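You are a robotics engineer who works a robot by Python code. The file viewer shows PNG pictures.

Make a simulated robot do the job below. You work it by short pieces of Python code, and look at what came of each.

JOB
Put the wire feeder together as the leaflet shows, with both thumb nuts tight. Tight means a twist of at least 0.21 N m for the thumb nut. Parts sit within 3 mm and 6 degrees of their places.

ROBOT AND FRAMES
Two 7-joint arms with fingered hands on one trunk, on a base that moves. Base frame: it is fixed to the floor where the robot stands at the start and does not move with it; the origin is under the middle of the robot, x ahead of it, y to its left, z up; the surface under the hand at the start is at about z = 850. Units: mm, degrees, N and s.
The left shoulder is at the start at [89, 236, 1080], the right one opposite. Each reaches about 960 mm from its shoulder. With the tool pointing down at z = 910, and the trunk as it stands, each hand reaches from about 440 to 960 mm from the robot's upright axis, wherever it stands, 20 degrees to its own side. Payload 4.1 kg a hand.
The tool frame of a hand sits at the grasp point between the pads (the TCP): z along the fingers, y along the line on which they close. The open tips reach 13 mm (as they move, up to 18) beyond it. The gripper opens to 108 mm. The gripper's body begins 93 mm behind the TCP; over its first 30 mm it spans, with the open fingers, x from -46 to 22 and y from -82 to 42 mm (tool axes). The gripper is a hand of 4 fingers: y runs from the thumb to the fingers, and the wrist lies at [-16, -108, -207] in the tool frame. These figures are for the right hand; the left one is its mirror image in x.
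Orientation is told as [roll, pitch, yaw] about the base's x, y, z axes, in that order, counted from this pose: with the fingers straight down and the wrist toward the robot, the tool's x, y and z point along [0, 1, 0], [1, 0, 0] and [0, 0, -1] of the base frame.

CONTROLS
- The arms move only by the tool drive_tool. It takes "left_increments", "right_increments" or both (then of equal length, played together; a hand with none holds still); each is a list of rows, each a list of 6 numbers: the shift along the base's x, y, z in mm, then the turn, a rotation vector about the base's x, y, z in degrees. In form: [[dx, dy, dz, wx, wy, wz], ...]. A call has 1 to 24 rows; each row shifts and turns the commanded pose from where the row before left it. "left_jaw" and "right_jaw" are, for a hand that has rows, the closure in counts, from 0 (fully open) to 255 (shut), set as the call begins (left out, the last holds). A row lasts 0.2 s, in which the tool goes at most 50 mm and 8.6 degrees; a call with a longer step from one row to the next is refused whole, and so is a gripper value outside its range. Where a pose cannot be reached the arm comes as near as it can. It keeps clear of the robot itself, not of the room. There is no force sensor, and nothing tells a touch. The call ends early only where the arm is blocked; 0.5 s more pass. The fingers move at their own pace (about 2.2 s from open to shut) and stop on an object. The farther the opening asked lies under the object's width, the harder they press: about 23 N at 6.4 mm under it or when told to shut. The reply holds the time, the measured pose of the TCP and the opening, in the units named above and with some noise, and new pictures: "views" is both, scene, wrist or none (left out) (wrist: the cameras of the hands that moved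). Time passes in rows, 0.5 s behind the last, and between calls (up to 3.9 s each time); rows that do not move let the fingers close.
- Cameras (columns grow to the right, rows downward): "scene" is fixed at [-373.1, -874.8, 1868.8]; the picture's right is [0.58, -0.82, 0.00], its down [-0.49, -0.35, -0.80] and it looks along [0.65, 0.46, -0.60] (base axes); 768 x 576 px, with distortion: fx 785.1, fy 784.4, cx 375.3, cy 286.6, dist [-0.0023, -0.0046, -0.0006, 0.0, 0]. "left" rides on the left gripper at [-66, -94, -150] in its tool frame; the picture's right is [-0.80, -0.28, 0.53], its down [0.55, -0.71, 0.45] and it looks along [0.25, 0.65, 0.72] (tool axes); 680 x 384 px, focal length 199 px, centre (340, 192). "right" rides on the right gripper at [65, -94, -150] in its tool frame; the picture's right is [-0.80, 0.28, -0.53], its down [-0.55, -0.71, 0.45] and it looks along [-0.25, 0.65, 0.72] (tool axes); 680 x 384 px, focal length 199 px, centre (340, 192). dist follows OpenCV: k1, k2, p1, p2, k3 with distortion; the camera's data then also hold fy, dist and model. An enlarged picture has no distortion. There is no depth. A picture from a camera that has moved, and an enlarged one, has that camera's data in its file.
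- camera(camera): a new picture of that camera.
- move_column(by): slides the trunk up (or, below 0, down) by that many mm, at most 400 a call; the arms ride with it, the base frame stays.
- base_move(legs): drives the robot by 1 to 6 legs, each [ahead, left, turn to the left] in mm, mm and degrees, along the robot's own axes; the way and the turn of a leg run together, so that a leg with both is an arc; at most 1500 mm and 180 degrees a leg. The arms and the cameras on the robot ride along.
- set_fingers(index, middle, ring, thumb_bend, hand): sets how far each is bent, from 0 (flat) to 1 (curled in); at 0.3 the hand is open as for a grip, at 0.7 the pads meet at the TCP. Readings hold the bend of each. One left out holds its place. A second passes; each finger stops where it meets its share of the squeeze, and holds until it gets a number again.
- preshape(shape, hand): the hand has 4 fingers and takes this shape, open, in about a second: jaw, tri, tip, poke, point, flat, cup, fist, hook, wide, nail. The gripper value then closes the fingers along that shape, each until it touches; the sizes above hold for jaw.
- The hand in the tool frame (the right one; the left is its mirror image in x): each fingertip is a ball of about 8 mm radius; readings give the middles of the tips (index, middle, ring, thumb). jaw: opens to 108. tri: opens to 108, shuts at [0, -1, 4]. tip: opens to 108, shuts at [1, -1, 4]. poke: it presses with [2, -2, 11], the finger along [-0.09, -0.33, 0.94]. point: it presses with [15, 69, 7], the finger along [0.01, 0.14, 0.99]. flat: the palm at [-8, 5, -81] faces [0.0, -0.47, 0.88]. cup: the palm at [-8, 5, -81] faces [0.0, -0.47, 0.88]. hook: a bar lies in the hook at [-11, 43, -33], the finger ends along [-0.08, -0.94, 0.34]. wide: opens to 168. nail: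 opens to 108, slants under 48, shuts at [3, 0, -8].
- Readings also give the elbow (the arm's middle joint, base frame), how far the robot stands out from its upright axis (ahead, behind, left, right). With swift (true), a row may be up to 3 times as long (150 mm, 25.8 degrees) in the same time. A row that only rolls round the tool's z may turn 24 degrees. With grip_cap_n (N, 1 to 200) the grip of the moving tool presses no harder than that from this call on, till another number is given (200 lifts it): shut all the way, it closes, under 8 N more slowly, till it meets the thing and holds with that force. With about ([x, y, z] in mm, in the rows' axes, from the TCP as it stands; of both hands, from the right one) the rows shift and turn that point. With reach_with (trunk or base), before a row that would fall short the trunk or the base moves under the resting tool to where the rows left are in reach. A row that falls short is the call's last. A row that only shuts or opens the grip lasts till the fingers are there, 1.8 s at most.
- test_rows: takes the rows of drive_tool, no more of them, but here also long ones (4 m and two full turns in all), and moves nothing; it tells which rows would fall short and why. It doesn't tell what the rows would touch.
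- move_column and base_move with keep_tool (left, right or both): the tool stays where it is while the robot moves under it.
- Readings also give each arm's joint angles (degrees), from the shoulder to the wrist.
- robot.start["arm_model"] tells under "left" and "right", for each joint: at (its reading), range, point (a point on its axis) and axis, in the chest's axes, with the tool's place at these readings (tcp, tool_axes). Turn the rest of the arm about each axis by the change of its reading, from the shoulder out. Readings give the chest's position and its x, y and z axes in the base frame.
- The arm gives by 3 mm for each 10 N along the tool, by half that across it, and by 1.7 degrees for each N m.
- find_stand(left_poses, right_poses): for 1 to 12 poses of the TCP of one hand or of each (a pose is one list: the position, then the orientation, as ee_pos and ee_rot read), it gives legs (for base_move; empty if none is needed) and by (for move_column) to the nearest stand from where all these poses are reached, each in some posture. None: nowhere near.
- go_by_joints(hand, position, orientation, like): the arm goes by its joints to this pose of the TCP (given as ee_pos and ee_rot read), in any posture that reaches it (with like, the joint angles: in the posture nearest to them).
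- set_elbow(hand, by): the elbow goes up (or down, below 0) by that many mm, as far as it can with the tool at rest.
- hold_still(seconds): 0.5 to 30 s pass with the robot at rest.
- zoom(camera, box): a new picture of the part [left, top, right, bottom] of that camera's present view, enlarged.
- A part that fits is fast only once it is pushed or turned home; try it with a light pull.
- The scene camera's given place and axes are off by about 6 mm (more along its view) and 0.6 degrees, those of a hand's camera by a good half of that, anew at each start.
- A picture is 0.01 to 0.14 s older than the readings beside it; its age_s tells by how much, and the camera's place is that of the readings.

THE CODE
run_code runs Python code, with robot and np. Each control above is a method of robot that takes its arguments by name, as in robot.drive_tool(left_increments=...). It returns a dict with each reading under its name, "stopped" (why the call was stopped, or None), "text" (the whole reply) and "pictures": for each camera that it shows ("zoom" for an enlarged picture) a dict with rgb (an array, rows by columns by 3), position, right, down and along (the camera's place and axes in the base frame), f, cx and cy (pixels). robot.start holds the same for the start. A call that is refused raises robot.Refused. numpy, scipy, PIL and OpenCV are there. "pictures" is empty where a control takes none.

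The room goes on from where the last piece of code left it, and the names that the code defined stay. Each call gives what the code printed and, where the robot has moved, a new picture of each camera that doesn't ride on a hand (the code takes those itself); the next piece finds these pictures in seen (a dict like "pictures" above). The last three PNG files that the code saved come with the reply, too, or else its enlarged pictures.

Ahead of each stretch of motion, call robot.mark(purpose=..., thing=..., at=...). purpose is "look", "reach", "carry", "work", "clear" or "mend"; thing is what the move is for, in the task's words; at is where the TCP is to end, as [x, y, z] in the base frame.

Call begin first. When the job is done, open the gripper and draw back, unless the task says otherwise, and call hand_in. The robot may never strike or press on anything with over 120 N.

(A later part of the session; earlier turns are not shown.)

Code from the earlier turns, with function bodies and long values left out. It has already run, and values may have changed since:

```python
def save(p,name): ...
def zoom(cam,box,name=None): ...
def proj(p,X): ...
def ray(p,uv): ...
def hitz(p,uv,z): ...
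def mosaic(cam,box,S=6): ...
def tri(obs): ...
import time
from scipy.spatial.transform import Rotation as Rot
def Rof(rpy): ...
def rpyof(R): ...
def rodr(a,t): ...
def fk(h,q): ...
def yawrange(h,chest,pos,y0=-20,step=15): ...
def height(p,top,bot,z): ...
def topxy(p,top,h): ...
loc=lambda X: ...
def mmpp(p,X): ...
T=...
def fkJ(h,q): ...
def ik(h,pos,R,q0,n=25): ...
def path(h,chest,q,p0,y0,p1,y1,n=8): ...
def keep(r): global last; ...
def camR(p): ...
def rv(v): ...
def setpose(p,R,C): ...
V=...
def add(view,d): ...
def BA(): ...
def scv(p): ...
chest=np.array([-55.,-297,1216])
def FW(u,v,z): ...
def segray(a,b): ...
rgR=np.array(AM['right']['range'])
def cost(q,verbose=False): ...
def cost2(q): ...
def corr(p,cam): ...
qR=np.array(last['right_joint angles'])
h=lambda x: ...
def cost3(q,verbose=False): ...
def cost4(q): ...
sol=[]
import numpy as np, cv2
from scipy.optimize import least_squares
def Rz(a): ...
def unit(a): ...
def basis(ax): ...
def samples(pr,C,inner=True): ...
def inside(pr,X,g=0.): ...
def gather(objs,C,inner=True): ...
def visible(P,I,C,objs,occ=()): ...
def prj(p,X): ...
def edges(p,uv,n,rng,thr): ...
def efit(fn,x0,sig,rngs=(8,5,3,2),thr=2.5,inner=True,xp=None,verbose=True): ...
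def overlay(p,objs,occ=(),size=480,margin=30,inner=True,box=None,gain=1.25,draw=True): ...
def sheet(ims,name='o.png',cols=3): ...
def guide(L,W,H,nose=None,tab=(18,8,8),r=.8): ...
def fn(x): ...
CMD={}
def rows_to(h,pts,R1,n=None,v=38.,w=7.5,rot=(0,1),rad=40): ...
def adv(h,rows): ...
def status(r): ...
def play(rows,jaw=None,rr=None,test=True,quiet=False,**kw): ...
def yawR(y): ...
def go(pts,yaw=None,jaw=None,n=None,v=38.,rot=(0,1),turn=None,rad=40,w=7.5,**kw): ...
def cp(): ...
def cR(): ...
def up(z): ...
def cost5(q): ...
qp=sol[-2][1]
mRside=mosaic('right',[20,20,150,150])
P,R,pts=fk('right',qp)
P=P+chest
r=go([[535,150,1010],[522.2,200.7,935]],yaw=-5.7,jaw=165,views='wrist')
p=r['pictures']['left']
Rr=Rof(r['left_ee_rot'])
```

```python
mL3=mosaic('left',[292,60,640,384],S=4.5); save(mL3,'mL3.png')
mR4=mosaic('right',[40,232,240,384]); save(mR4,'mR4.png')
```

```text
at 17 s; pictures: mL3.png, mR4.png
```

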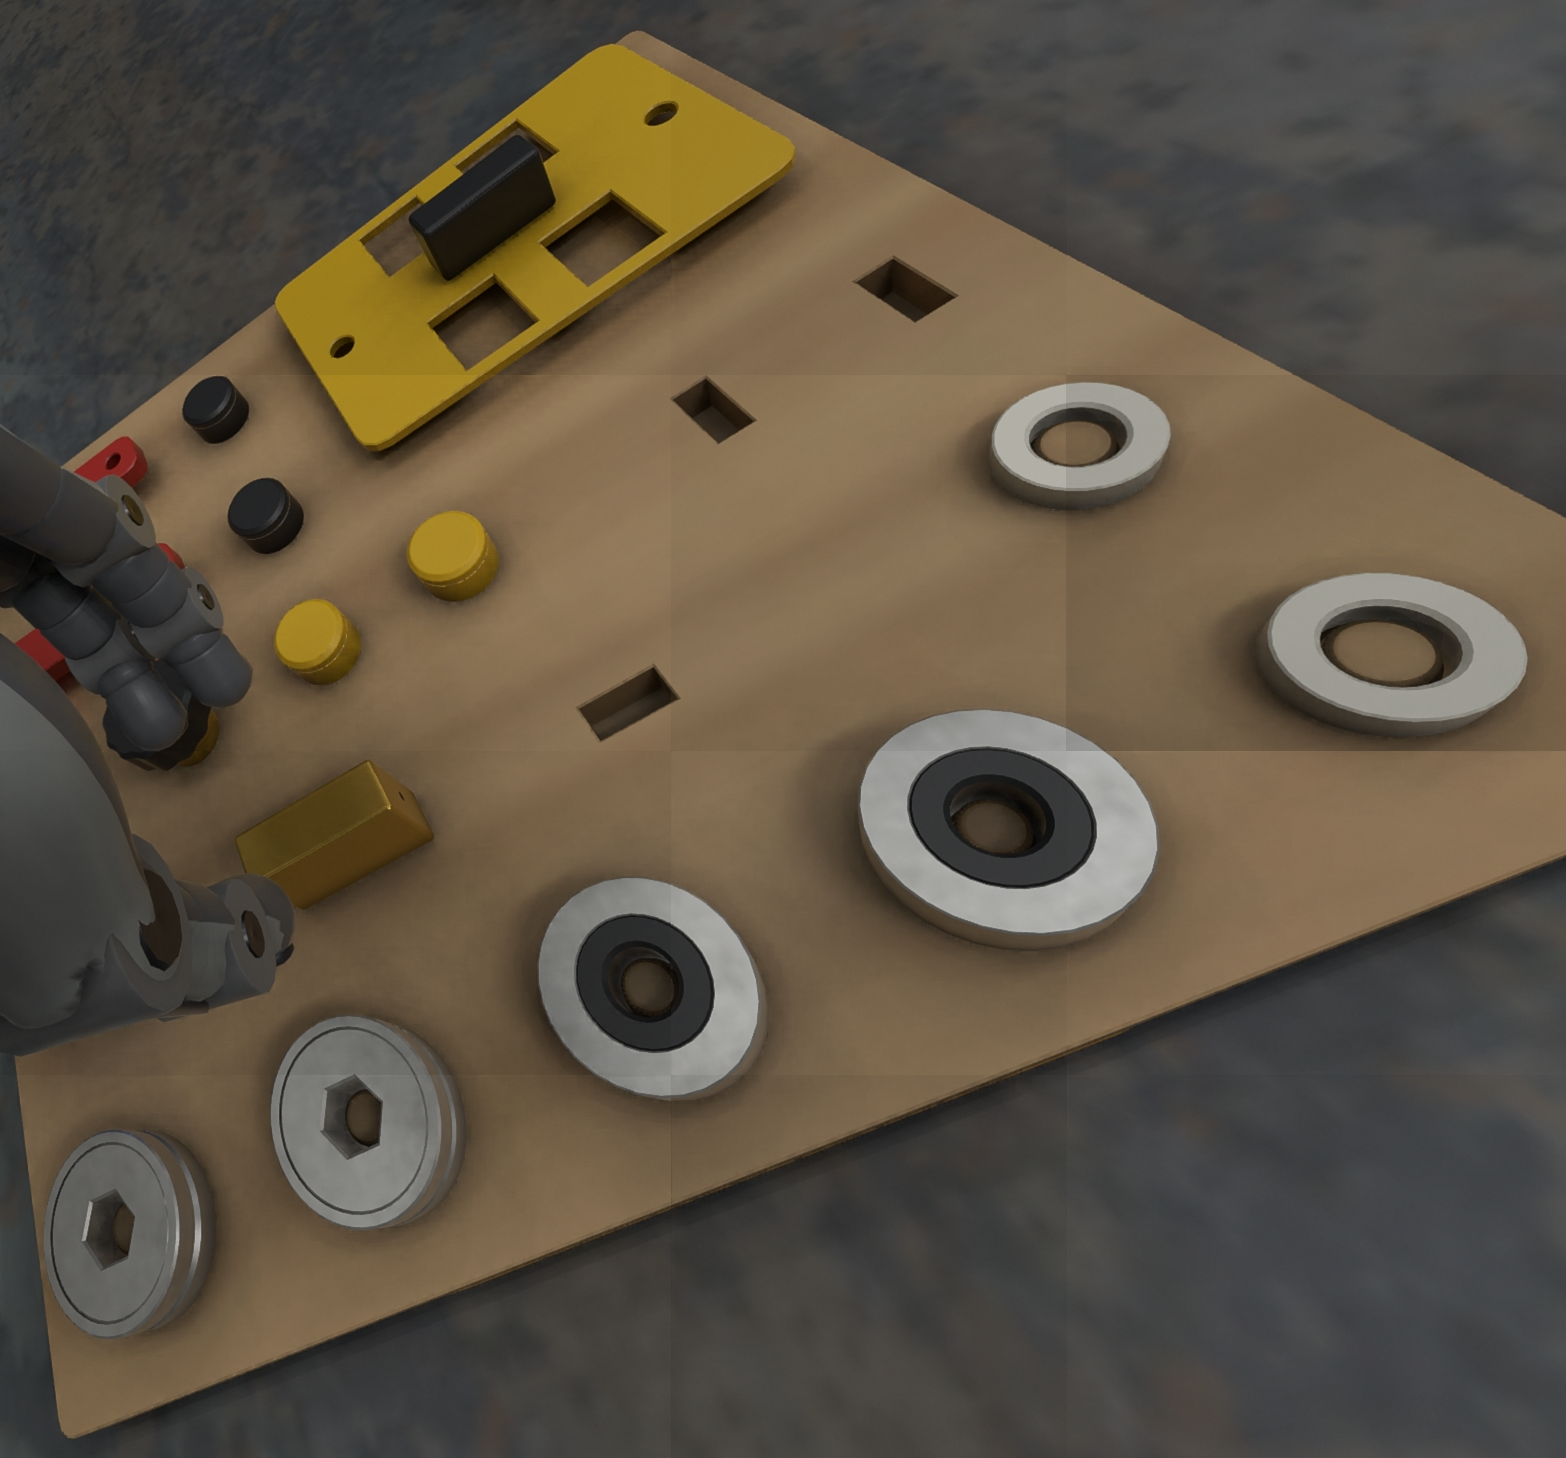

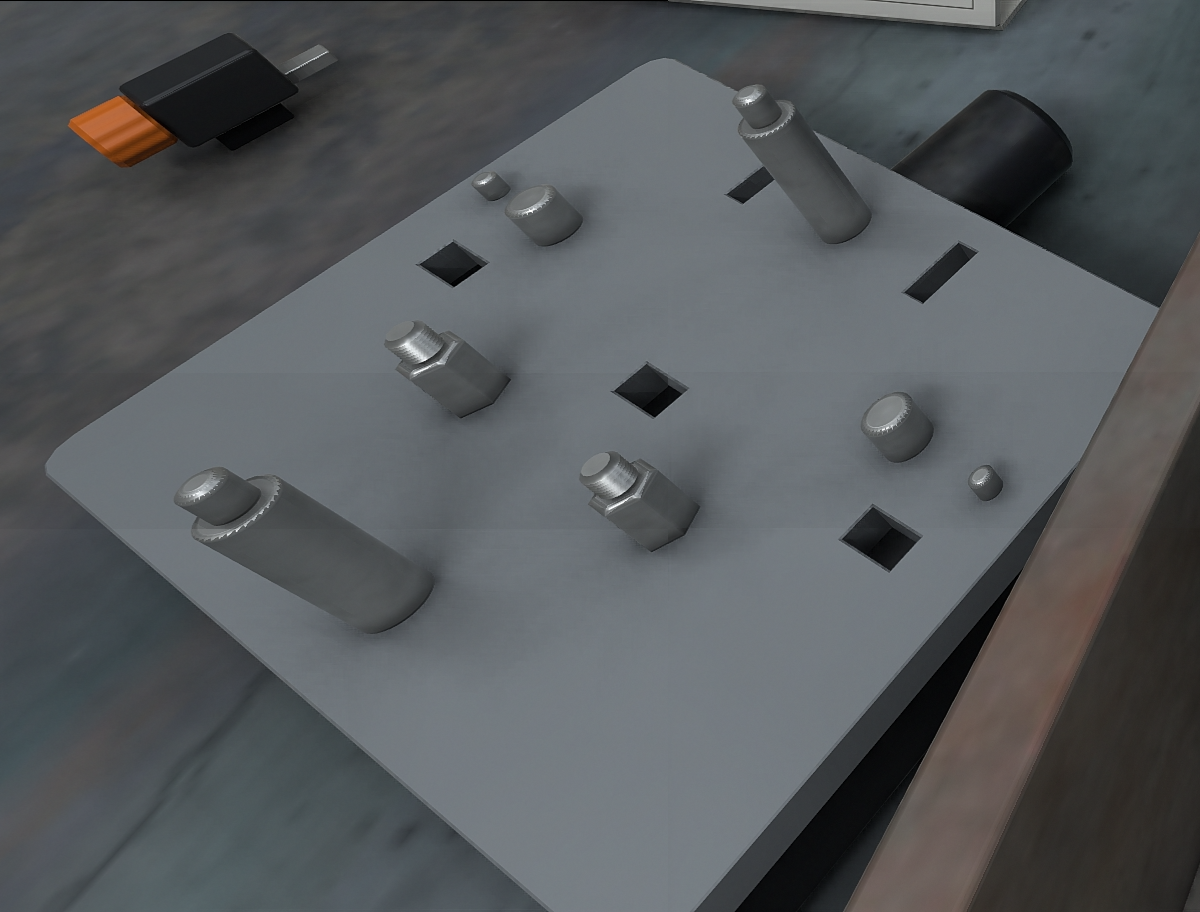

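```python
V['mL3']=(mL3,'L3');V['mR4']=(mR4,'R4')
add('mL3',dict(gA=(342,346),gB=(661,113),ta=[(671,403),(707,376),(757,417),(719,444)],tb=[(852,288),(894,256),(958,295),(915,322)],tc=[(576,709),(655,664),(680,697),(601,742)],sp2=(1081,436),yc2=(446,547),yc1=(311,635),bc1=(258,507),bc2=(208,401)))
add('mR4',dict(sb=[(415,265),(453,240),(489,262),(454,288)],sc=[(611,391),(647,361),(690,388),(654,419)],sg=[(839,539),(872,505),(922,539),(890,572)],stl=[(724,194),None,None,(743,205)],str=[(903,291),(959,241),(978,251),(923,303)],hexL=(400,332),hexR=(595,464),pivL=(530,200),pivR=(886,411),pinL=(484,180),pinR=(981,474),postF=(197,484),postB=(748,94)))
VW,PT,xba=BA()
O=np.mean([PT[f'{a}{i}'] for a in('sb','sg','sc') for i in range(4)],0)
uu=np.mean([PT[f'sg{i}']-PT[f'sb{i}'] for i in range(4)],0);print(uu);uu[2]=0;uu/=np.linalg.norm(uu);vv=np.array([-uu[1],uu[0],0]);print(O,np.degrees(np.arctan2(vv[1],vv[0])),[PT[k] for k in('ta0','tb0','tc0','LB')])
def rect(u,v,a,b,z=0): return [(u-a/2,v-b/2,z),(u-a/2,v+b/2,z),(u+a/2,v+b/2,z),(u+a/2,v-b/2,z)]
Z=(0,0,1)
def hexloop(c,af,ang,z):
    a=np.radians(ang+60*np.arange(6));return np.c_[c[0]+af/3**.5*np.cos(a),c[1]+af/3**.5*np.sin(a),np.full(6,z)]
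names='su sl sw tu tv hu hv hh hr pu pv pr ph qu qr qh ov orr oh or2 oh2 A B'.split()
d0=np.array([96,18.6,8.6,42,59,42,-20,35,4,80,20,6,16.5,112,3,8.5,58,7,55,4,67,126,76.])
def feeder(d):
    su,sl,sw,tu,tv,hu,hv,hh,hr,pu,pv,pr,ph,qu,qr,qh,ov,orr,oh,or2,oh2,A,B=d
    L=[('loop',rect(u,0,sl,sw)) for u in(-su,0,su)]+[('loop',rect(u,tv,sw,sl)) for u in(-tu,tu)]
    for s_ in(-1,1):
        L+=[('cyl',(s_*hu,hv,22),Z,hr,hh-22,1.),('ocyl',(s_*hu,hv,0),Z,7,22.5),('cyl',(s_*pu,pv,0),Z,pr,ph,1.5),('cyl',(s_*qu,pv,0),Z,qr,qh,1.2),('cyl',(0,s_*ov,0),Z,orr,oh,.7),('cyl',(0,s_*ov,oh),Z,or2,oh2-oh,1.5)]
        L+=[('seg',(-115,s_*B,0),(115,s_*B,0),16),('seg',(s_*A,-65,0),(s_*A,65,0),10)]
    return L
def nudge(p,e,c):
    """camera moved by a small rigid motion e=(t,rot deg) about the point c"""
    Rr=rv(np.radians(e[3:6]));return setpose(p,Rr@camR(p),c+Rr@(p['position']-c)+e[:3])
FY=np.degrees(np.arctan2(uu[1],uu[0]));FR=Rz(FY);FO=O.copy()
vs=[VW[k] for k in('mB1','mRF','mR4','mR2','mR1')]
fn=lambda x:[(nudge(v,x[23+6*i:],FO),[(FR,FO,feeder(x[:23]))],[]) for i,v in enumerate(vs)]
for v in vs: v['sm']=cv2.GaussianBlur(v['rgb'].astype(np.float32),(0,0),.8)
t=time.time();xf,sd=efit(fn,np.r_[d0,np.zeros(30)],np.r_[np.full(23,1.),np.tile([.5,.5,.5,.1,.1,.1],5)],rngs=(5,3,2));print(time.time()-t)
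print(dict(zip(names,np.round(xf[:23],2).tolist())));print(xf[23:].reshape(-1,6))
sheet([overlay(*a,size=750,margin=0) for a in fn(xf)[0:3:2]])
```

```text
mT 1.29 []
mB1 0.64 []
mSl 0.65 []
mS 0.02 []
mL 0.73 []
mL1 1.08 [('bc1', np.float64(2.6))]
mL2 1.2 [('F1', np.float64(3.5))]
mR 0.97 []
mR2 0.54 []
mR3 0.74 []
mR1 1.29 [('sb3', np.float64(2.7)), ('str2', np.float64(3.0))]
mR2b 0.64 []
mRF 0.71 []
mL3 1.64 [('ta2', np.float64(2.6)), ('tb0', np.float64(5.3))]
mR4 0.86 []
[[-1.36, -1.77, -5.43, 0.38, 0.29, -0.14], [1.41, -1.26, 0.08, 0.1, -0.12, -0.01], [1.2, 0.07, -1.66, -0.23, 0.25, -0.23], [0.29, 0.04, -1.18, -0.05, 0.05, 0.04], [0.54, -0.14, 0.61, 0.06, 0.01, -0.08], [-0.3, -0.55, 0.54, 0.02, 0.03, -0.06], [-0.36, 0.51, 0.04, -0.02, -0.1, 0.09], [-0.25, 0.0, 0.45, 0.06, -0.02, 0.04], [0.48, -0.13, -0.41, -0.01, 0.05, -0.02], [-0.21, -0.35, -0.13, -0.01, 0.02, -0.07], [0.11, 0.48, -0.1, -0.07, -0.02, 0.02], [-0.0, -0.0, -0.0, 0.0, 0.0, -0.0]] ['L0', 'L1', 'L2', 'L3', 'R0', 'R1', 'R2', 'R4', 'S']
[ -80.87 -174.62    0.43]
[ 500.51 -508.7   901.16] -24.84944573297659 [array([575.65,  61.48, 870.96]), array([570.28,  11.63, 871.02]), array([520.  , 133.03, 871.31]), array([718.36, -89.86, 858.97])]
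 fit [(463, 503), (438, 509), (453, 489), (224, 283), (306, 344)] 4.017681360244751
{'su': 96.02, 'sl': 18.7, 'sw': 8.65, 'tu': 42.0, 'tv': 59.03, 'hu': 42.05, 'hv': -20.0, 'hh': 34.57, 'hr': 3.9, 'pu': 80.07, 'pv': 20.02, 'pr': 6.01, 'ph': 16.26, 'qu': 112.03, 'qr': 3.02, 'qh': 8.27, 'ov': 58.02, 'orr': 6.94, 'oh': 55.59, 'or2': 3.97, 'oh2': 67.97, 'A': 127.95, 'B': 77.97}
[[ 0.28 -0.02 -0.14  0.06  0.08 -0.1 ]
 [-0.06 -0.23  0.4   0.08  0.02 -0.03]
 [-0.12 -0.22  0.29  0.02  0.09 -0.03]
 [ 0.03 -0.64  0.03  0.08  0.06 -0.05]
 [-0.02 -0.55  0.24  0.04 -0.01 -0.04]]
at 17 s; pictures: o.png
```

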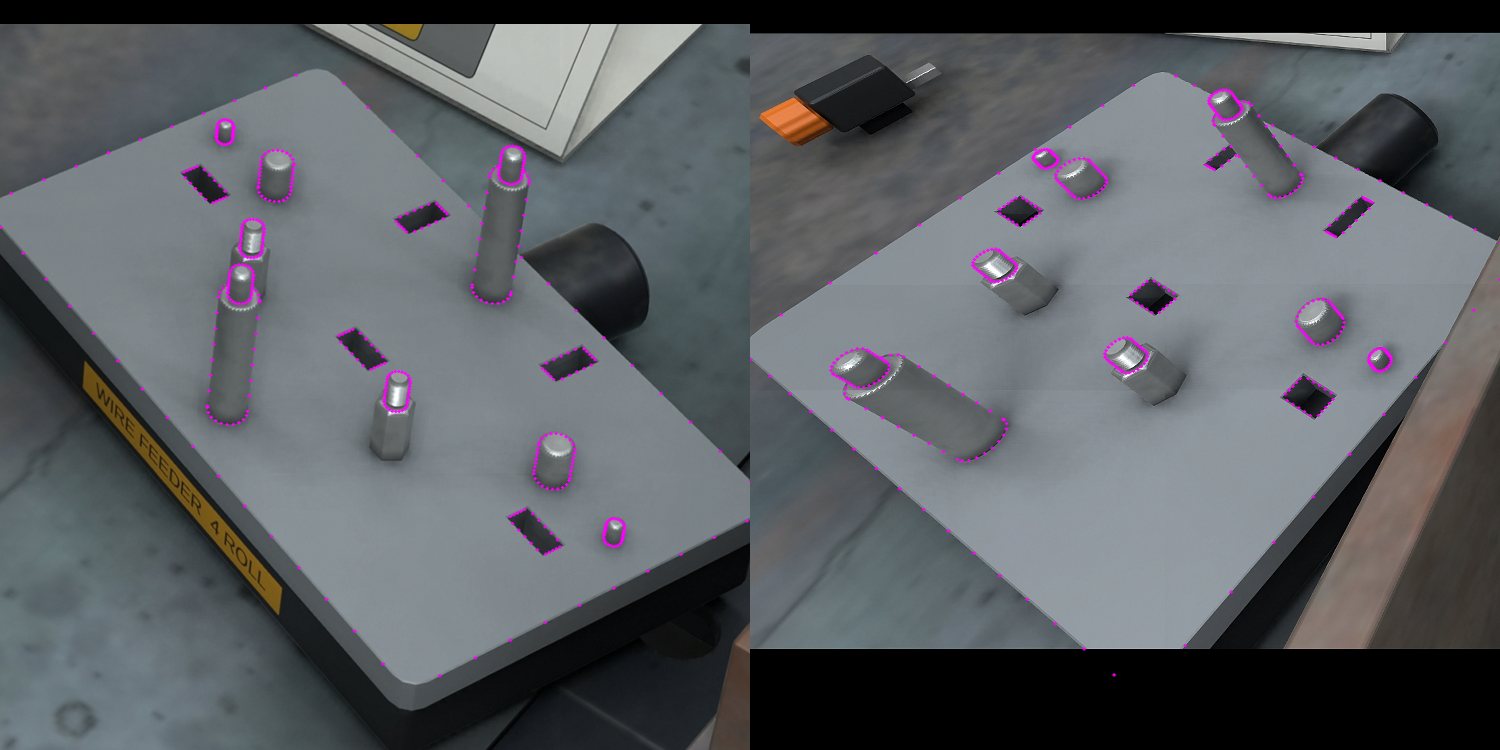

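```python
FD=np.array([96,18.7,8.65,42,59,42,-20,34.5,3.9,80,20,6,16.25,112,3,8.25,58,6.95,55.6,3.97,68,128,78.]);FEED=feeder(FD)
SCF=nudge(vs[0],xf[23:],FO);SRf,SCf=camR(SCF),SCF['position']   # scene camera relative to the feeder
vs5=[fn(xf)[i][0] for i in range(5)]
SR=camR(VW['mT']);SC=VW['mT']['position'];ZT=871.
def disc(r,h,ch=.5,ri=None): return [('cyl',(0,0,0),Z,r,h,ch)]+([('circ',(0,0,h),ri)] if ri is not None else [])
I3=np.eye(3)
tv=[VW[k] for k in('mT','mL3','mL1','mL','mR1')]
for v in tv: v['sm']=cv2.GaussianBlur(v['rgb'].astype(np.float32),(0,0),.8)
kinds=dict(dr=(20,14,.6),pr=(20,14,.6),sp=(13,6,.5),yc=(11,11,1.2),bc=(11,11,1.2))
nm=[k+i for k in kinds for i in '12']
x0=np.r_[np.array([kinds[k][:2] for k in kinds]).ravel(),np.array([hitz(tv[0],T[n][1],ZT)[:2] for n in nm]).ravel(),522.2,199,-96,530.8,274,84,np.zeros(30)]
def trayobjs(x):
    o=[]
    for i,n in enumerate(nm):
        j=i//2;o.append((I3,np.r_[x[10+2*i:12+2*i],ZT],disc(x[2*j],x[2*j+1],kinds[n[:2]][2])))
    o.append((Rz(x[32]),np.r_[x[30:32],ZT],guide(40,14,28,tab=None)));o.append((Rz(x[35]),np.r_[x[33:35],ZT],guide(30,14,28,nose=(16,6,16),tab=None)))
    return o
TC=np.array([540,150,ZT])
fn=lambda x:[(nudge(v,x[36+6*i:],TC),trayobjs(x) if i!=1 else trayobjs(x)[:-1],[]) for i,v in enumerate(tv)]
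xt,sd=efit(fn,x0,np.r_[np.full(10,2.),np.full(26,3.),np.tile([.4,.4,.4,.1,.1,.1],5)],rngs=(10,6,4,2.5,2))
print(xt[:10]);print(dict(zip(nm,xt[10:30].reshape(-1,2).round(1).tolist())));print(xt[30:36]);print(xt[36:].reshape(-1,6))
sheet([overlay(*a,size=760,margin=0) for a in fn(xt)[:2]])
```

```text
fit [(628, 800), (591, 687), (441, 480), (249, 276), (268, 282)] [19.45 12.19 19.14 16.45 12.99  7.98 10.93 13.62 10.89 13.81]
{'dr1': [477.0, 292.8], 'dr2': [469.6, 225.4], 'pr1': [461.4, 157.8], 'pr2': [454.3, 92.0], 'sp1': [447.5, 30.4], 'sp2': [503.2, 24.4], 'yc1': [578.4, 177.3], 'yc2': [573.5, 132.5], 'bc1': [632.0, 169.5], 'bc2': [691.8, 163.0]}
[522.39 198.64 -96.13 530.54 273.32  84.09]
[[ 0.01 -0.2   0.09  0.08  0.02 -0.09]
 [ 0.    0.2  -0.48  0.07  0.11  0.08]
 [ 0.11  0.28  0.    0.02 -0.    0.01]
 [ 0.03  0.12 -0.3   0.01 -0.    0.01]
 [ 0.16 -0.04  0.15  0.01 -0.02 -0.01]]
at 17 s; pictures: o.png
```

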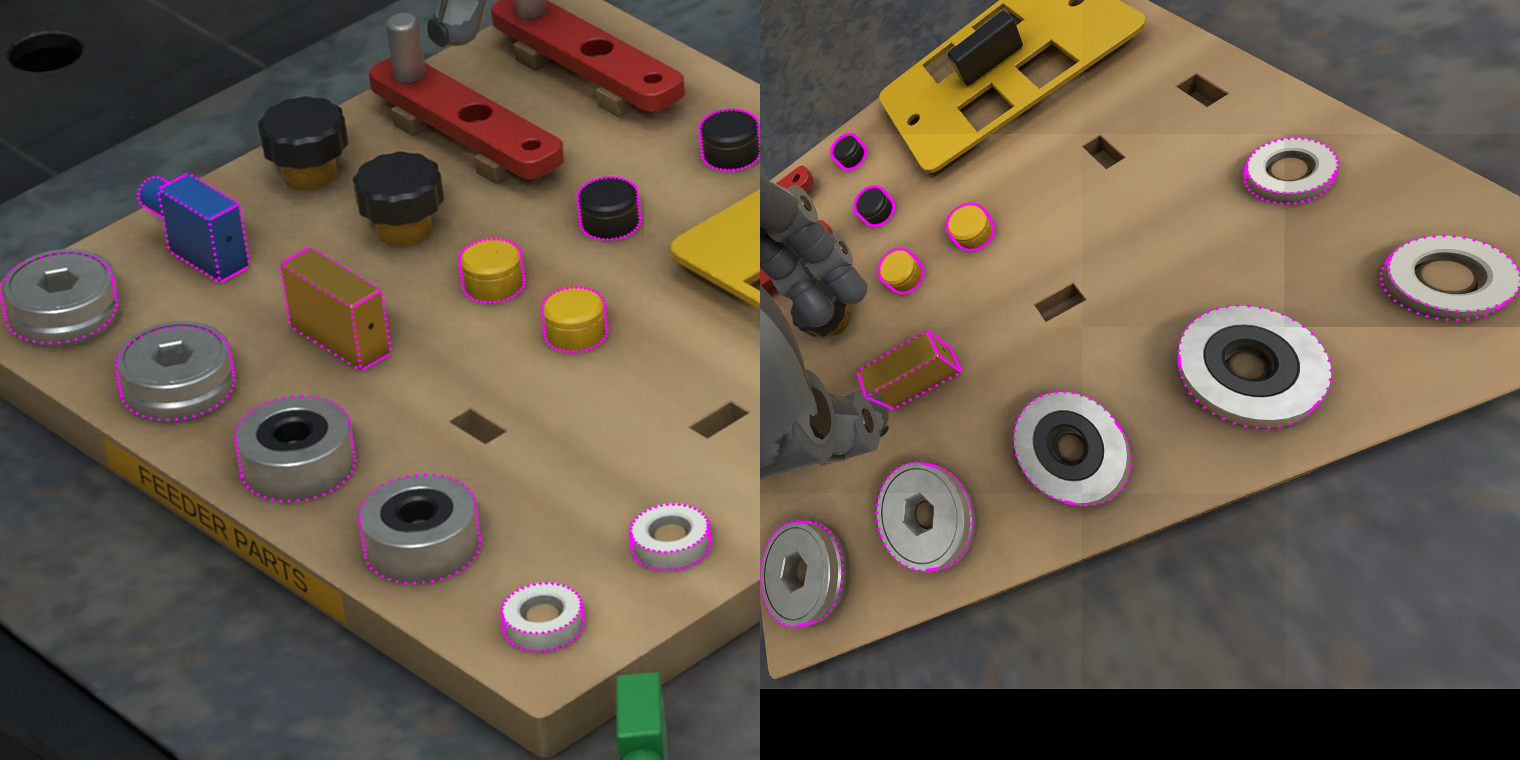

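```python
x1=xt.copy();x1[:10]=[19,16,19,16,13,8,11,14,11,14]
v3=fn(xt)[1][0]
for i,uv in enumerate([(109,1229),(352,1117),(645,983),(1002,816)]): x1[10+2*i:12+2*i]=hitz(v3,uv,ZT+16)[:2]
xp_=x1.copy();xp_[36:]=0
xt,sd=efit(fn,x1,np.r_[np.full(10,.5),np.full(26,3.),np.tile([.4,.4,.4,.1,.1,.1],5)],rngs=(5,4,2.5,2),xp=xp_)
print(xt[:10]);POS=dict(zip(nm,xt[10:30].reshape(-1,2).round(2)));print(POS);print(xt[30:36]);print(xt[36:].reshape(-1,6))
tv5=[a[0] for a in fn(xt)];v3=tv5[1]
Pc,Rc=CMD['left']
ML=dict(R=Rc.T@camR(v3),t=Rc.T@(v3['position']-Pc));print(ML['t'],ML['R'].round(4).tolist())
mLh=setpose(mosaic('left',[290,170,403,295]),camR(v3),v3['position'])
tips=np.array(last['left_fingertips'])[[0,1,3]]
ims=[overlay(mLh,[(Rc,Pc,[('ball',t,8) for t in tips])],size=760,margin=40),overlay(tv5[0],trayobjs(xt)[:4],size=760,margin=10)];sheet(ims)
```

```text
fit [(647, 800), (578, 687), (439, 480), (254, 276), (268, 282)] [19.24 15.64 19.13 16.55 12.98  8.07 10.92 13.7  10.88 13.85]
{'dr1': array([475.43, 288.66]), 'dr2': array([468.65, 223.68]), 'pr1': array([461.33, 157.66]), 'pr2': array([454.21,  91.94]), 'sp1': array([447.44,  30.33]), 'sp2': array([503.14,  24.31]), 'yc1': array([578.29, 177.18]), 'yc2': array([573.41, 132.43]), 'bc1': array([631.87, 169.38]), 'bc2': array([691.71, 162.91])}
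[522.33 198.54 -96.04 530.5  273.22  84.1 ]
[[-0.02 -0.2   0.08  0.1   0.07 -0.08]
 [-0.05  0.07 -0.53  0.03  0.08  0.08]
 [ 0.03  0.19 -0.04  0.01  0.01  0.  ]
 [-0.07  0.01 -0.28  0.    0.    0.01]
 [ 0.09 -0.06  0.08  0.01 -0.01 -0.01]]
[ -67.71  -92.66 -150.72] [[-0.7979, 0.5472, 0.253], [-0.2787, -0.7069, 0.6501], [0.5345, 0.4482, 0.7165]]
at 17 s; pictures: o.png
```

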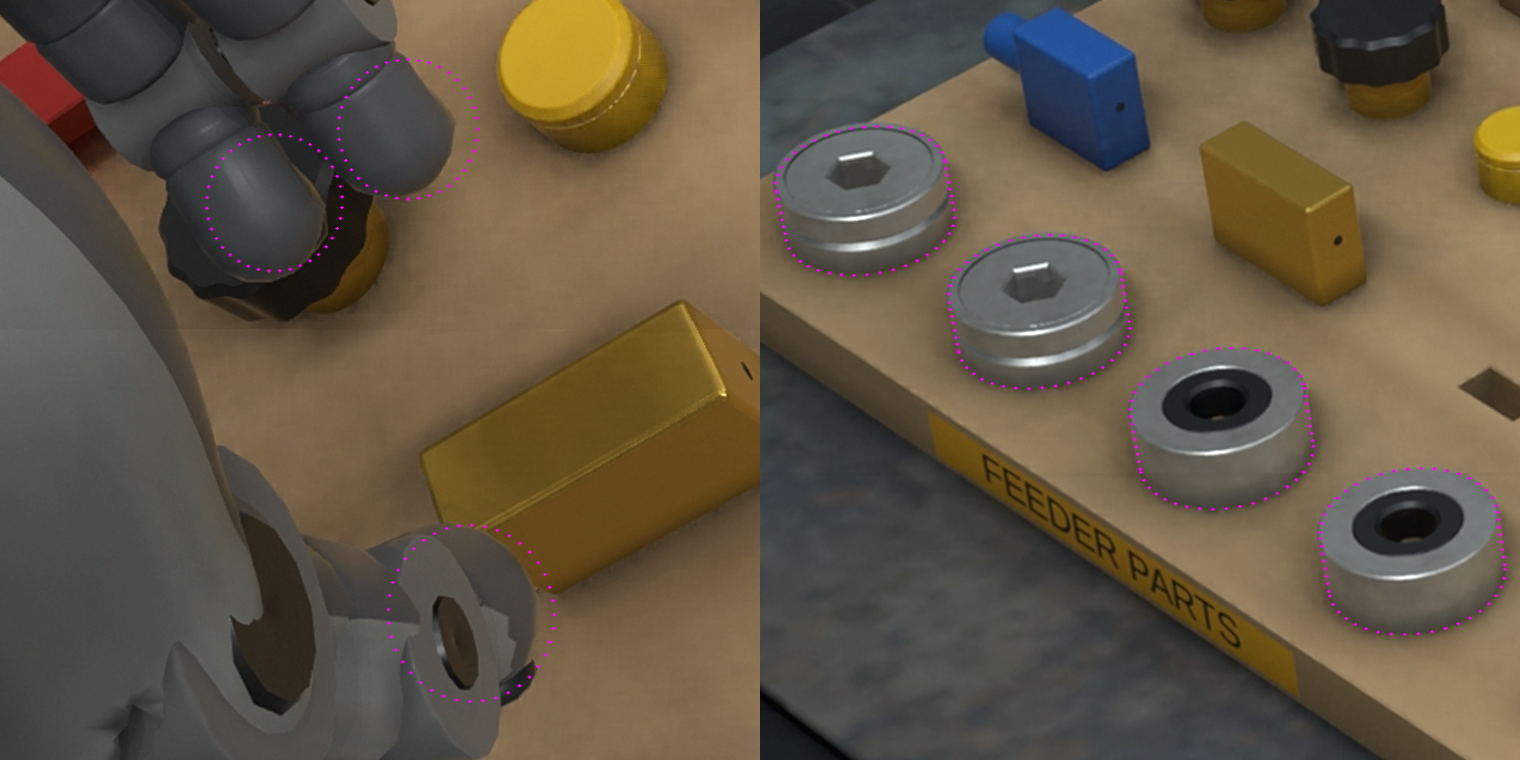

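```python
dl=np.array([2.1,.3,-1.]);ML['t']=ML['t']-dl;CMD['left']=(Pc+Rc@dl,Rc)
def J(w): return 255-(w-1)/.427
def lview(p,pose=None):
    P,R=pose or CMD['left'];return setpose(p,R@ML['R'],P+R@ML['t'])
def lz(S=6,box=None):
    return lview(mosaic('left',box or [290,185,403,285],S))
R1=Rof([0,0,-6.0])
robot.mark(purpose='reach',thing='brass centre guide',at=[522,199,896])
go([np.array([522.3,198.5,896])-R1@np.array([.5,-.6,0])],yaw=R1,jaw=J(28),n=5)
BR=guide(40,14,28,tab=(18,8,10));obr=(Rz(-96),np.array([522.3,198.5,ZT]),BR)
p1=lz()
def tipobj(pose=None,tp=None):
    P,R=pose or CMD['left'];t=np.array(tp or last['left_fingertips']);return (R,P,[('ball',a,8) for a in t if a[2]>-25])
sheet([overlay(p1,[obr,tipobj()],size=600)])
```

```text
t18.9 stop=None cmd[522.84 197.94 896.  ] rpy[ 0.  0. -6.] read-cmd[-1.54 -0.34 -0.5 ] rot[-0.09  0.11  0.  ] open 23.5 tips [[-9.8, 20.7, 5.6], [10.0, 20.7, 3.1], [27.5, -7.3, -59.3], [1.3, -22.8, 3.0]] q [10, 73, -19, 112, 54, -55, 29] elbow [78, 306, 1104] chest z 1217.8
  !! ["left joints allow a turn about the tool's z of: [190.0, -140.0]"]
at 19 s; pictures: scene, o.png
```

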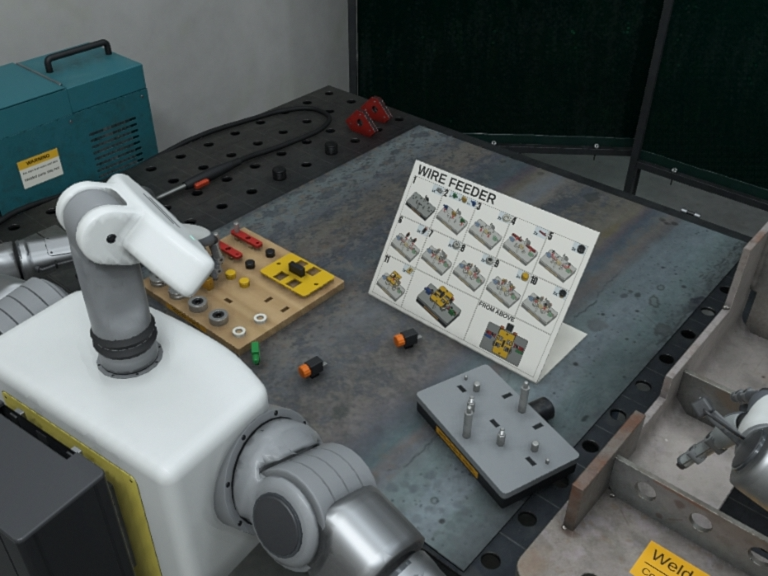

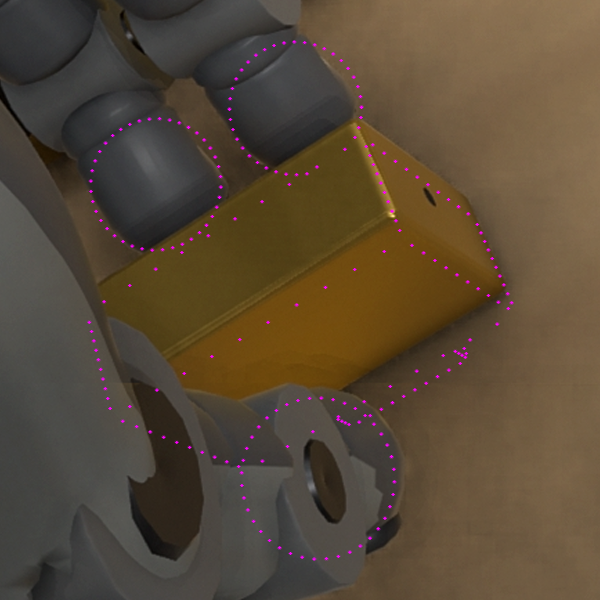

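```python
def hold(jaw,n=1,**kw): return play(np.zeros((n,6)),jaw=jaw,**kw)
hold(255)
TRAY={n:o for n,o in zip(nm,trayobjs(xt)[:10])};TRAY['brass']=obr;TRAY['blue']=(Rz(84.1),np.array([530.5,273.2,ZT]),guide(30,14,28,nose=(16,6,16),tab=None))
TRAY['slots']=(I3,np.zeros(3),[('loop',[np.r_[PT[f'{a}{i}'][:2],ZT] for i in range(4)]) for a in('ta','tb','tc')])
def handocc(pose=None):
    P,R=pose or CMD['left'];t=np.array(last['left_fingertips']);L=[]
    for i in range(3):
        if t[i,2]>-25:
            m=np.array([t[i,0],.6*t[i,1]+26,-30]);L+=[('cap',t[i],m,10.5),('cap',m,(t[i,0],25,-80),13)]
    m=np.array([t[3,0]+5,.75*t[3,1]-24,-42]);L+=[('cap',t[3],m,12),('cap',m,(5,-35,-95),20),('cap',(12,25,-85),(15,-70,-160),32),('cap',(15,-70,-160),(16,-108,-207),50)]
    return (R,P,L)
def toolpose(x,pose=None):
    P,R=pose or CMD['left'];return P+x[:3],rv(np.radians(x[3:6]))@R
def smooth(p): p['sm']=cv2.GaussianBlur(p['rgb'].astype(np.float32),(0,0),.8);return p
def locL(objs,p=None,box=(300,20,680,384),S=3,occ=(),x0=None,rngs=(9,5,3,2),show=False):
    p=p or smooth(mosaic('left',list(box),S))
    fn=lambda x:[(lview(p,toolpose(x)),objs,[handocc(toolpose(x))]+list(occ))]
    x,sd=efit(fn,np.zeros(6) if x0 is None else x0,[2,2,2,.4,.4,.4],rngs=rngs,xp=np.zeros(6));print('tool-cmd',x,'sd',sd)
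    if show: sheet([overlay(*fn(x)[0],size=900,margin=0)],'loc.png')
    return x,p
x,pw=locL([o for k,o in TRAY.items() if k not in('brass','blue')])
ph=smooth(mosaic('left',[290,185,403,285]));tp=toolpose(x)
sheet([overlay(lview(ph,tp),[obr,tipobj(tp)],size=600),overlay(lview(pw,tp),list(TRAY.values()),[handocc(tp)],size=600)])
```

```text
t20.0 stop=None cmd[522.84 197.94 896.  ] rpy[ 0.  0. -6.] read-cmd[-1.04 -0.34 -0.9 ] rot[-0.09  0.11  0.  ] open 10.8 tips [[-9.6, 12.2, 3.5], [10.4, 12.5, 4.3], [27.4, -6.6, -61.7], [0.2, -11.9, 2.7]] q [10, 73, -19, 112, 54, -55, 29] elbow [80, 305, 1105] chest z 1217.7
  !! ["left joints allow a turn about the tool's z of: [190.0, -140.0]"]
 fit [(527, 598)] tool-cmd [-1.18  0.69 -1.65 -0.    0.17 -0.19] sd [0.05 0.04 0.09 0.05 0.04 0.02]
at 20 s; pictures: scene, o.png
```

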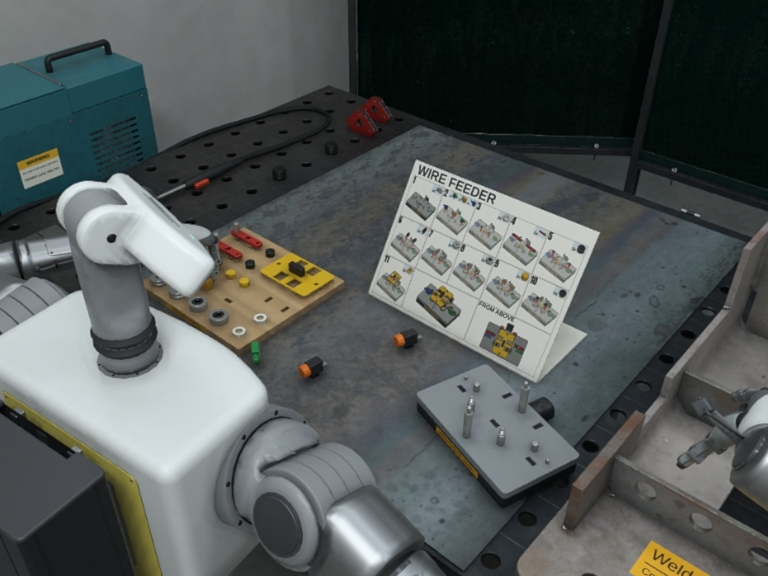

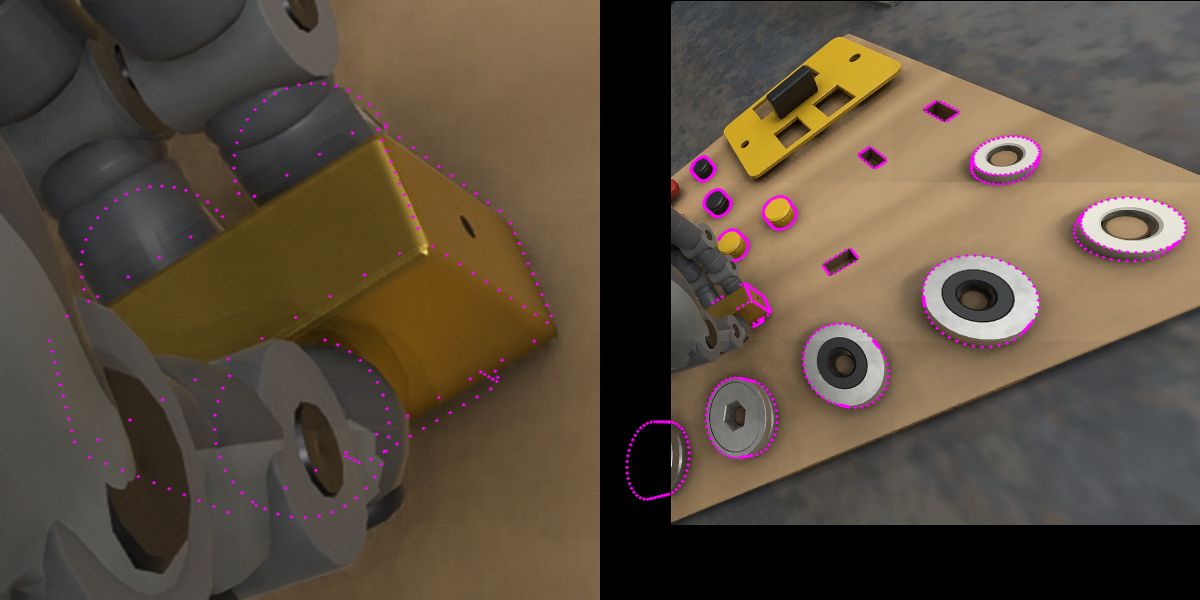

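```python
def FW(u,v,z): return FO+FR@np.array([u,v,z],float)
VY=FY+90
def inhand(o,tp): return (tp[1].T@o[0],tp[1].T@(o[1]-tp[0]),o[2])
def toworld(o,tp): return (tp[1]@o[0],tp[0]+tp[1]@o[1],o[2])
HELD=inhand(obr,tp);print(HELD[1])
def toolfor(Rp,tpos,held=None):
    H=held or HELD;R=Rp@H[0].T;return tpos-R@H[1],R
P1,R1=toolfor(FR,FW(0,0,20))
robot.mark(purpose='carry',thing='brass centre guide',at=(P1-up(20)).round().tolist())
c=cp();go([c+up(70),[545,-200,1000],np.r_[FW(-40,0,0)[:2],1000],P1+up(30),P1],yaw=R1,rot=(.1,.85),v=45)
FO_=[(FR,FO,FEED)]
def views3():
    global pS,pR,pL
    pS=setpose(smooth(mosaic('scene',[412,335,590,505])),SRf,SCf)
    pR=smooth(mosaic('right',[20,222,245,384]));pR=setpose(pR,*RCAM)
    pL=smooth(mosaic('left',[290,110,516,300]))
RCAM=(camR(vs5[2]),vs5[2]['position'])
t=time.time();views3();print(time.time()-t)
hw=toworld(HELD,CMD['left'])
sheet([overlay(v,FO_+[hw,tipobj()],size=640,margin=0,box=b) for v,b in((pS,None),(pR,None),(lview(pL),(500,600,1100)))])
```

```text
[-0.05  0.72 23.35]
t25.4 stop=None cmd[ 499.95 -508.37  944.51] rpy[ -0.02   0.17 -25.04] read-cmd[-2.65  0.37  0.29] rot[-0.32 -0.04 -0.06] open 8.4 tips [[-9.6, 12.2, 3.5], [9.1, 11.8, 4.6], [26.5, -4.4, -70.4], [0.2, -11.9, 2.7]] q [66, 6, -68, 99, 30, -89, 71] elbow [373, -114, 1065] chest z 1217.2
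  !! ["left joints allow a turn about the tool's z of: [140.0, -110.0]"]
20.00122833251953
at 25 s; pictures: scene, o.png
```

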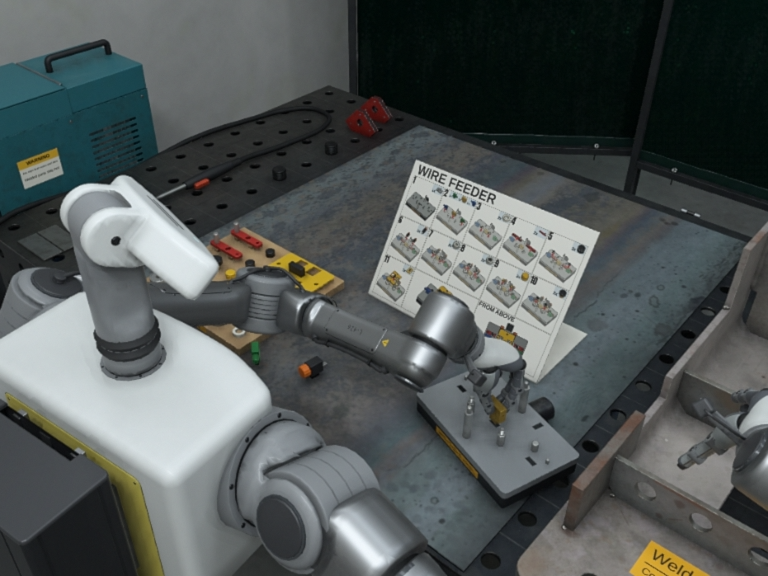

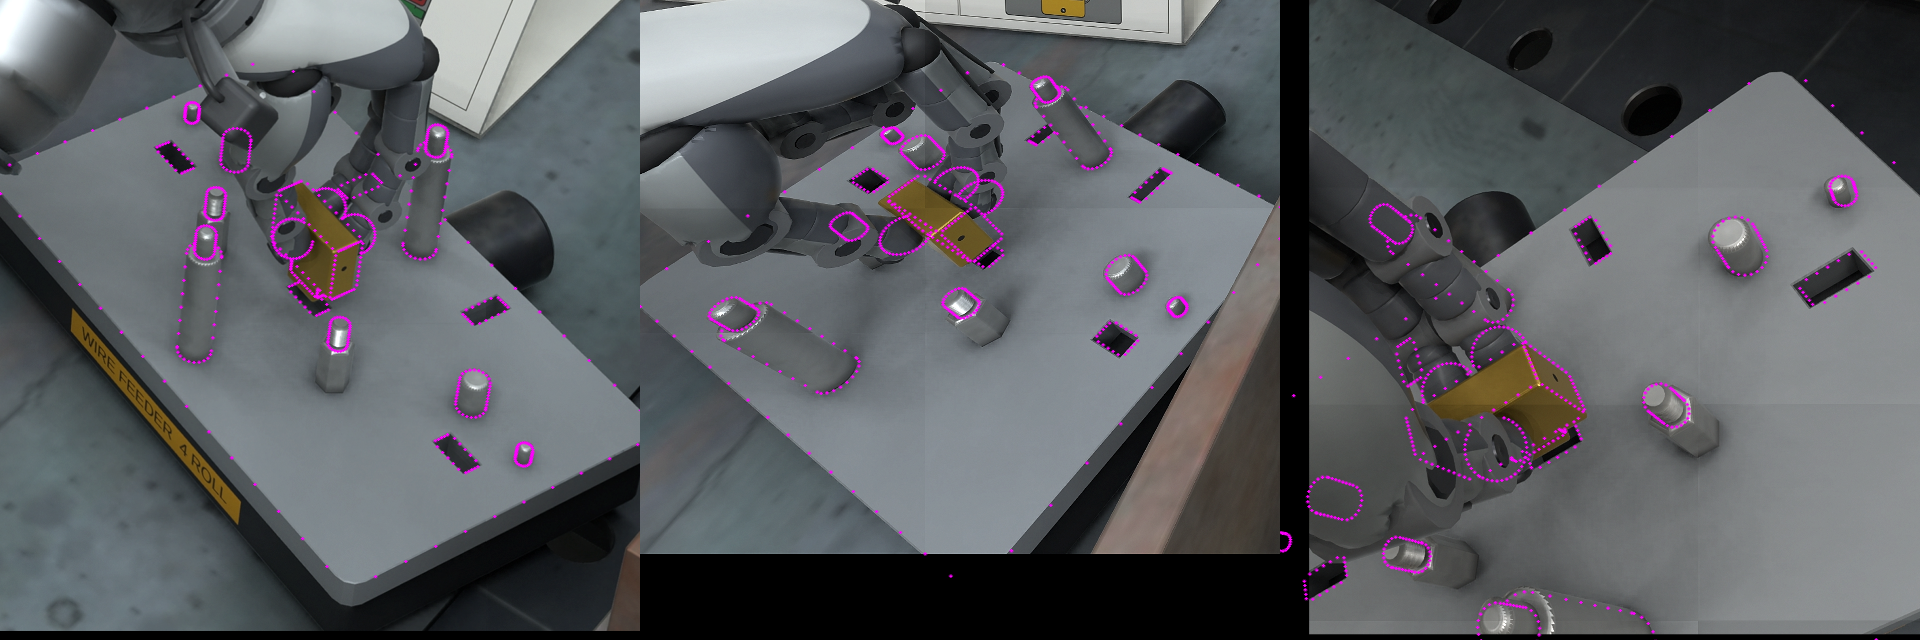

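```python
PLACED={}
def reg(held=None,x0=None,rl=(14,8,4,2.5,2)):
    """register the three views to the feeder; returns the views and the tool pose"""
    global vS,vR,vL,tp,RCAM,XT
    st=[(FR,FO,FEED)]+list(PLACED.values())
    def oc(t_): return [handocc(t_)]+([toworld(held,t_)] if held else [])
    XT,sd=efit(lambda x:[(lview(pL,toolpose(x)),st,oc(toolpose(x)))],np.zeros(6) if x0 is None else x0,[3,3,3,.5,.5,.5],rngs=rl,xp=np.zeros(6));tp=toolpose(XT);vL=lview(pL,tp);print('tool-cmd',XT)
    e,sd=efit(lambda x:[(nudge(pS,x,FO),st,oc(tp))],np.zeros(6),[.5,.5,.2,.05,.05,.1],rngs=(3,2));vS=nudge(pS,e,FO);print('scene',e)
    e,sd=efit(lambda x:[(nudge(pR,x,FO),st,oc(tp))],np.zeros(6),[2,2,2,.3,.3,.3],rngs=(10,5,3,2));vR=nudge(pR,e,FO);RCAM=(camR(vR),vR['position']);print('right',e)
def pobj(o,x,c=None):
    R=FR@rv(np.radians(x[3:6]))@FR.T;c=o[1]+o[0]@np.array([0,0,10.]) if c is None else c
    return (R@o[0],c+R@(o[1]-c)+FR@x[:3],o[2])
def frame(o):
    r=Rot.from_matrix(FR.T@o[0]).as_euler('zyx',degrees=True)[::-1];return FR.T@(o[1]-FO),r
def fitpart(o,sig=(2,2,2,3,3,3),rngs=(10,6,4,2.5,2),hand=True,views=None,size=520,skip=(),inner=True,show=True):
    oc=[(FR,FO,FEED)]+[v for k,v in PLACED.items() if k not in skip]+([handocc(tp)] if hand else []);vs_=views or (vS,vR,vL)
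    x,sd=efit(lambda x:[(v,[pobj(o,x)],oc) for v in vs_],np.zeros(6),sig,rngs=rngs,inner=inner);o2=pobj(o,x)
    print('d',x,'sd',sd,'\n  pose in feeder',*frame(o2))
    if show: sheet([overlay(v,[o2],oc,size=size,margin=45,inner=inner) for v in vs_])
    return o2
reg(HELD);o2=fitpart(toworld(HELD,tp));print(inhand(o2,tp)[1])
```

```text
fit [(183, 220)] tool-cmd [-1.55  0.01  1.69 -0.32  0.24 -0.18]
 fit [(352, 399)] scene [ 0.03  0.04 -0.02  0.02  0.01 -0.  ]
 fit [(369, 427)] right [ 0.2  -0.84 -0.13  0.03  0.06 -0.  ]
 fit [(45, 80), (45, 63), (42, 65)] d [ 0.12 -1.64 -0.28 -1.36  0.33  0.04] sd [0.07 0.09 0.13 0.22 0.17 0.29] 
  pose in feeder [ 0.87 -3.33 21.42] [-1.45 -0.07 -0.14]
[-0.12 -1.15 23.63]
at 25 s; pictures: o.png
```

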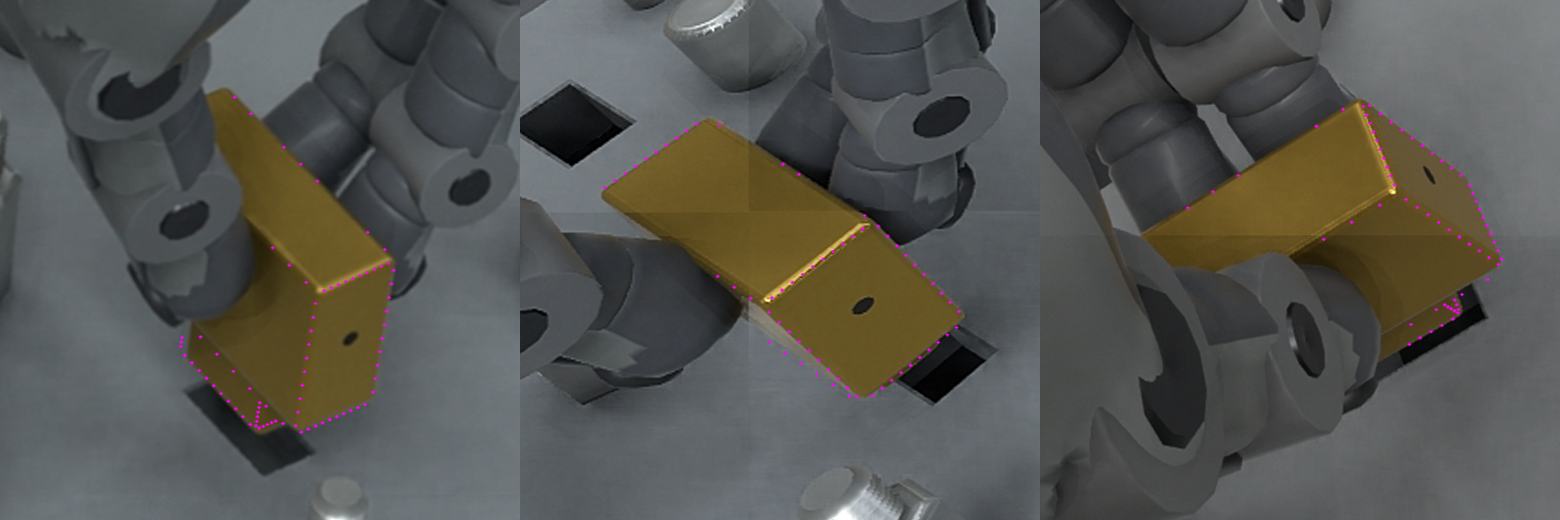

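```python
oc=[(FR,FO,FEED),handocc(tp)]
x,sd=efit(lambda x:[(v,[(o2[0],o2[1],guide(40,14,28,tab=x))],oc) for v in(vS,vR,vL)],[18,8,10],[1,1,2],rngs=(5,3,2));print(x,sd)
def correct(o,u,v,z,ang=0,level=True,Rt=None):
    """command so that the part o (as measured) goes to u,v,z in the feeder"""
    Rt=FR@Rz(ang) if Rt is None else Rt
    dR=Rt@o[0].T if level else I3
    P,R=CMD['left'];Pn=FW(u,v,z)+dR@(tp[0]-o[1]);return P+(Pn-tp[0]),dR@R
HELD=inhand(o2,tp)
P1,R1=correct(o2,0,0,12.5);go([P1],yaw=R1,n=3)
views3();reg(HELD,x0=XT,rl=(8,4,2.5,2));o2=fitpart(toworld(HELD,tp),rngs=(5,3,2))
```

```text
fit [(52, 82), (55, 74), (44, 66)] [18.41  6.83 11.33] [0.38 0.34 0.27]
t26.5 stop=None cmd[ 502.78 -508.75  935.62] rpy[  0.05  -1.27 -24.9 ] read-cmd[-1.98  0.15 -0.32] rot[-0.15  0.26 -0.2 ] open 8.7 tips [[-9.6, 12.2, 3.5], [10.6, 11.4, 4.4], [26.5, -4.4, -70.4], [0.2, -11.9, 2.7]] q [66, 6, -70, 99, 28, -88, 71] elbow [369, -114, 1060] chest z 1217.2
  !! ["left joints allow a turn about the tool's z of: [140.0, -110.0]"]
 fit [(166, 211)] tool-cmd [-1.58 -0.01  2.22 -0.12  0.39 -0.36]
 fit [(327, 383)] scene [ 0.03  0.04 -0.02  0.01  0.01 -0.01]
 fit [(354, 430)] right [-0.02  0.02 -0.01  0.02 -0.02  0.  ]
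 fit [(49, 77), (46, 64), (39, 66)] d [-0.04 -0.19  0.26 -0.52  0.19  0.44] sd [0.07 0.1  0.13 0.22 0.17 0.3 ] 
  pose in feeder [-0.09 -0.38 13.28] [-0.74  0.3   0.27]
at 27 s; pictures: scene, o.png
```

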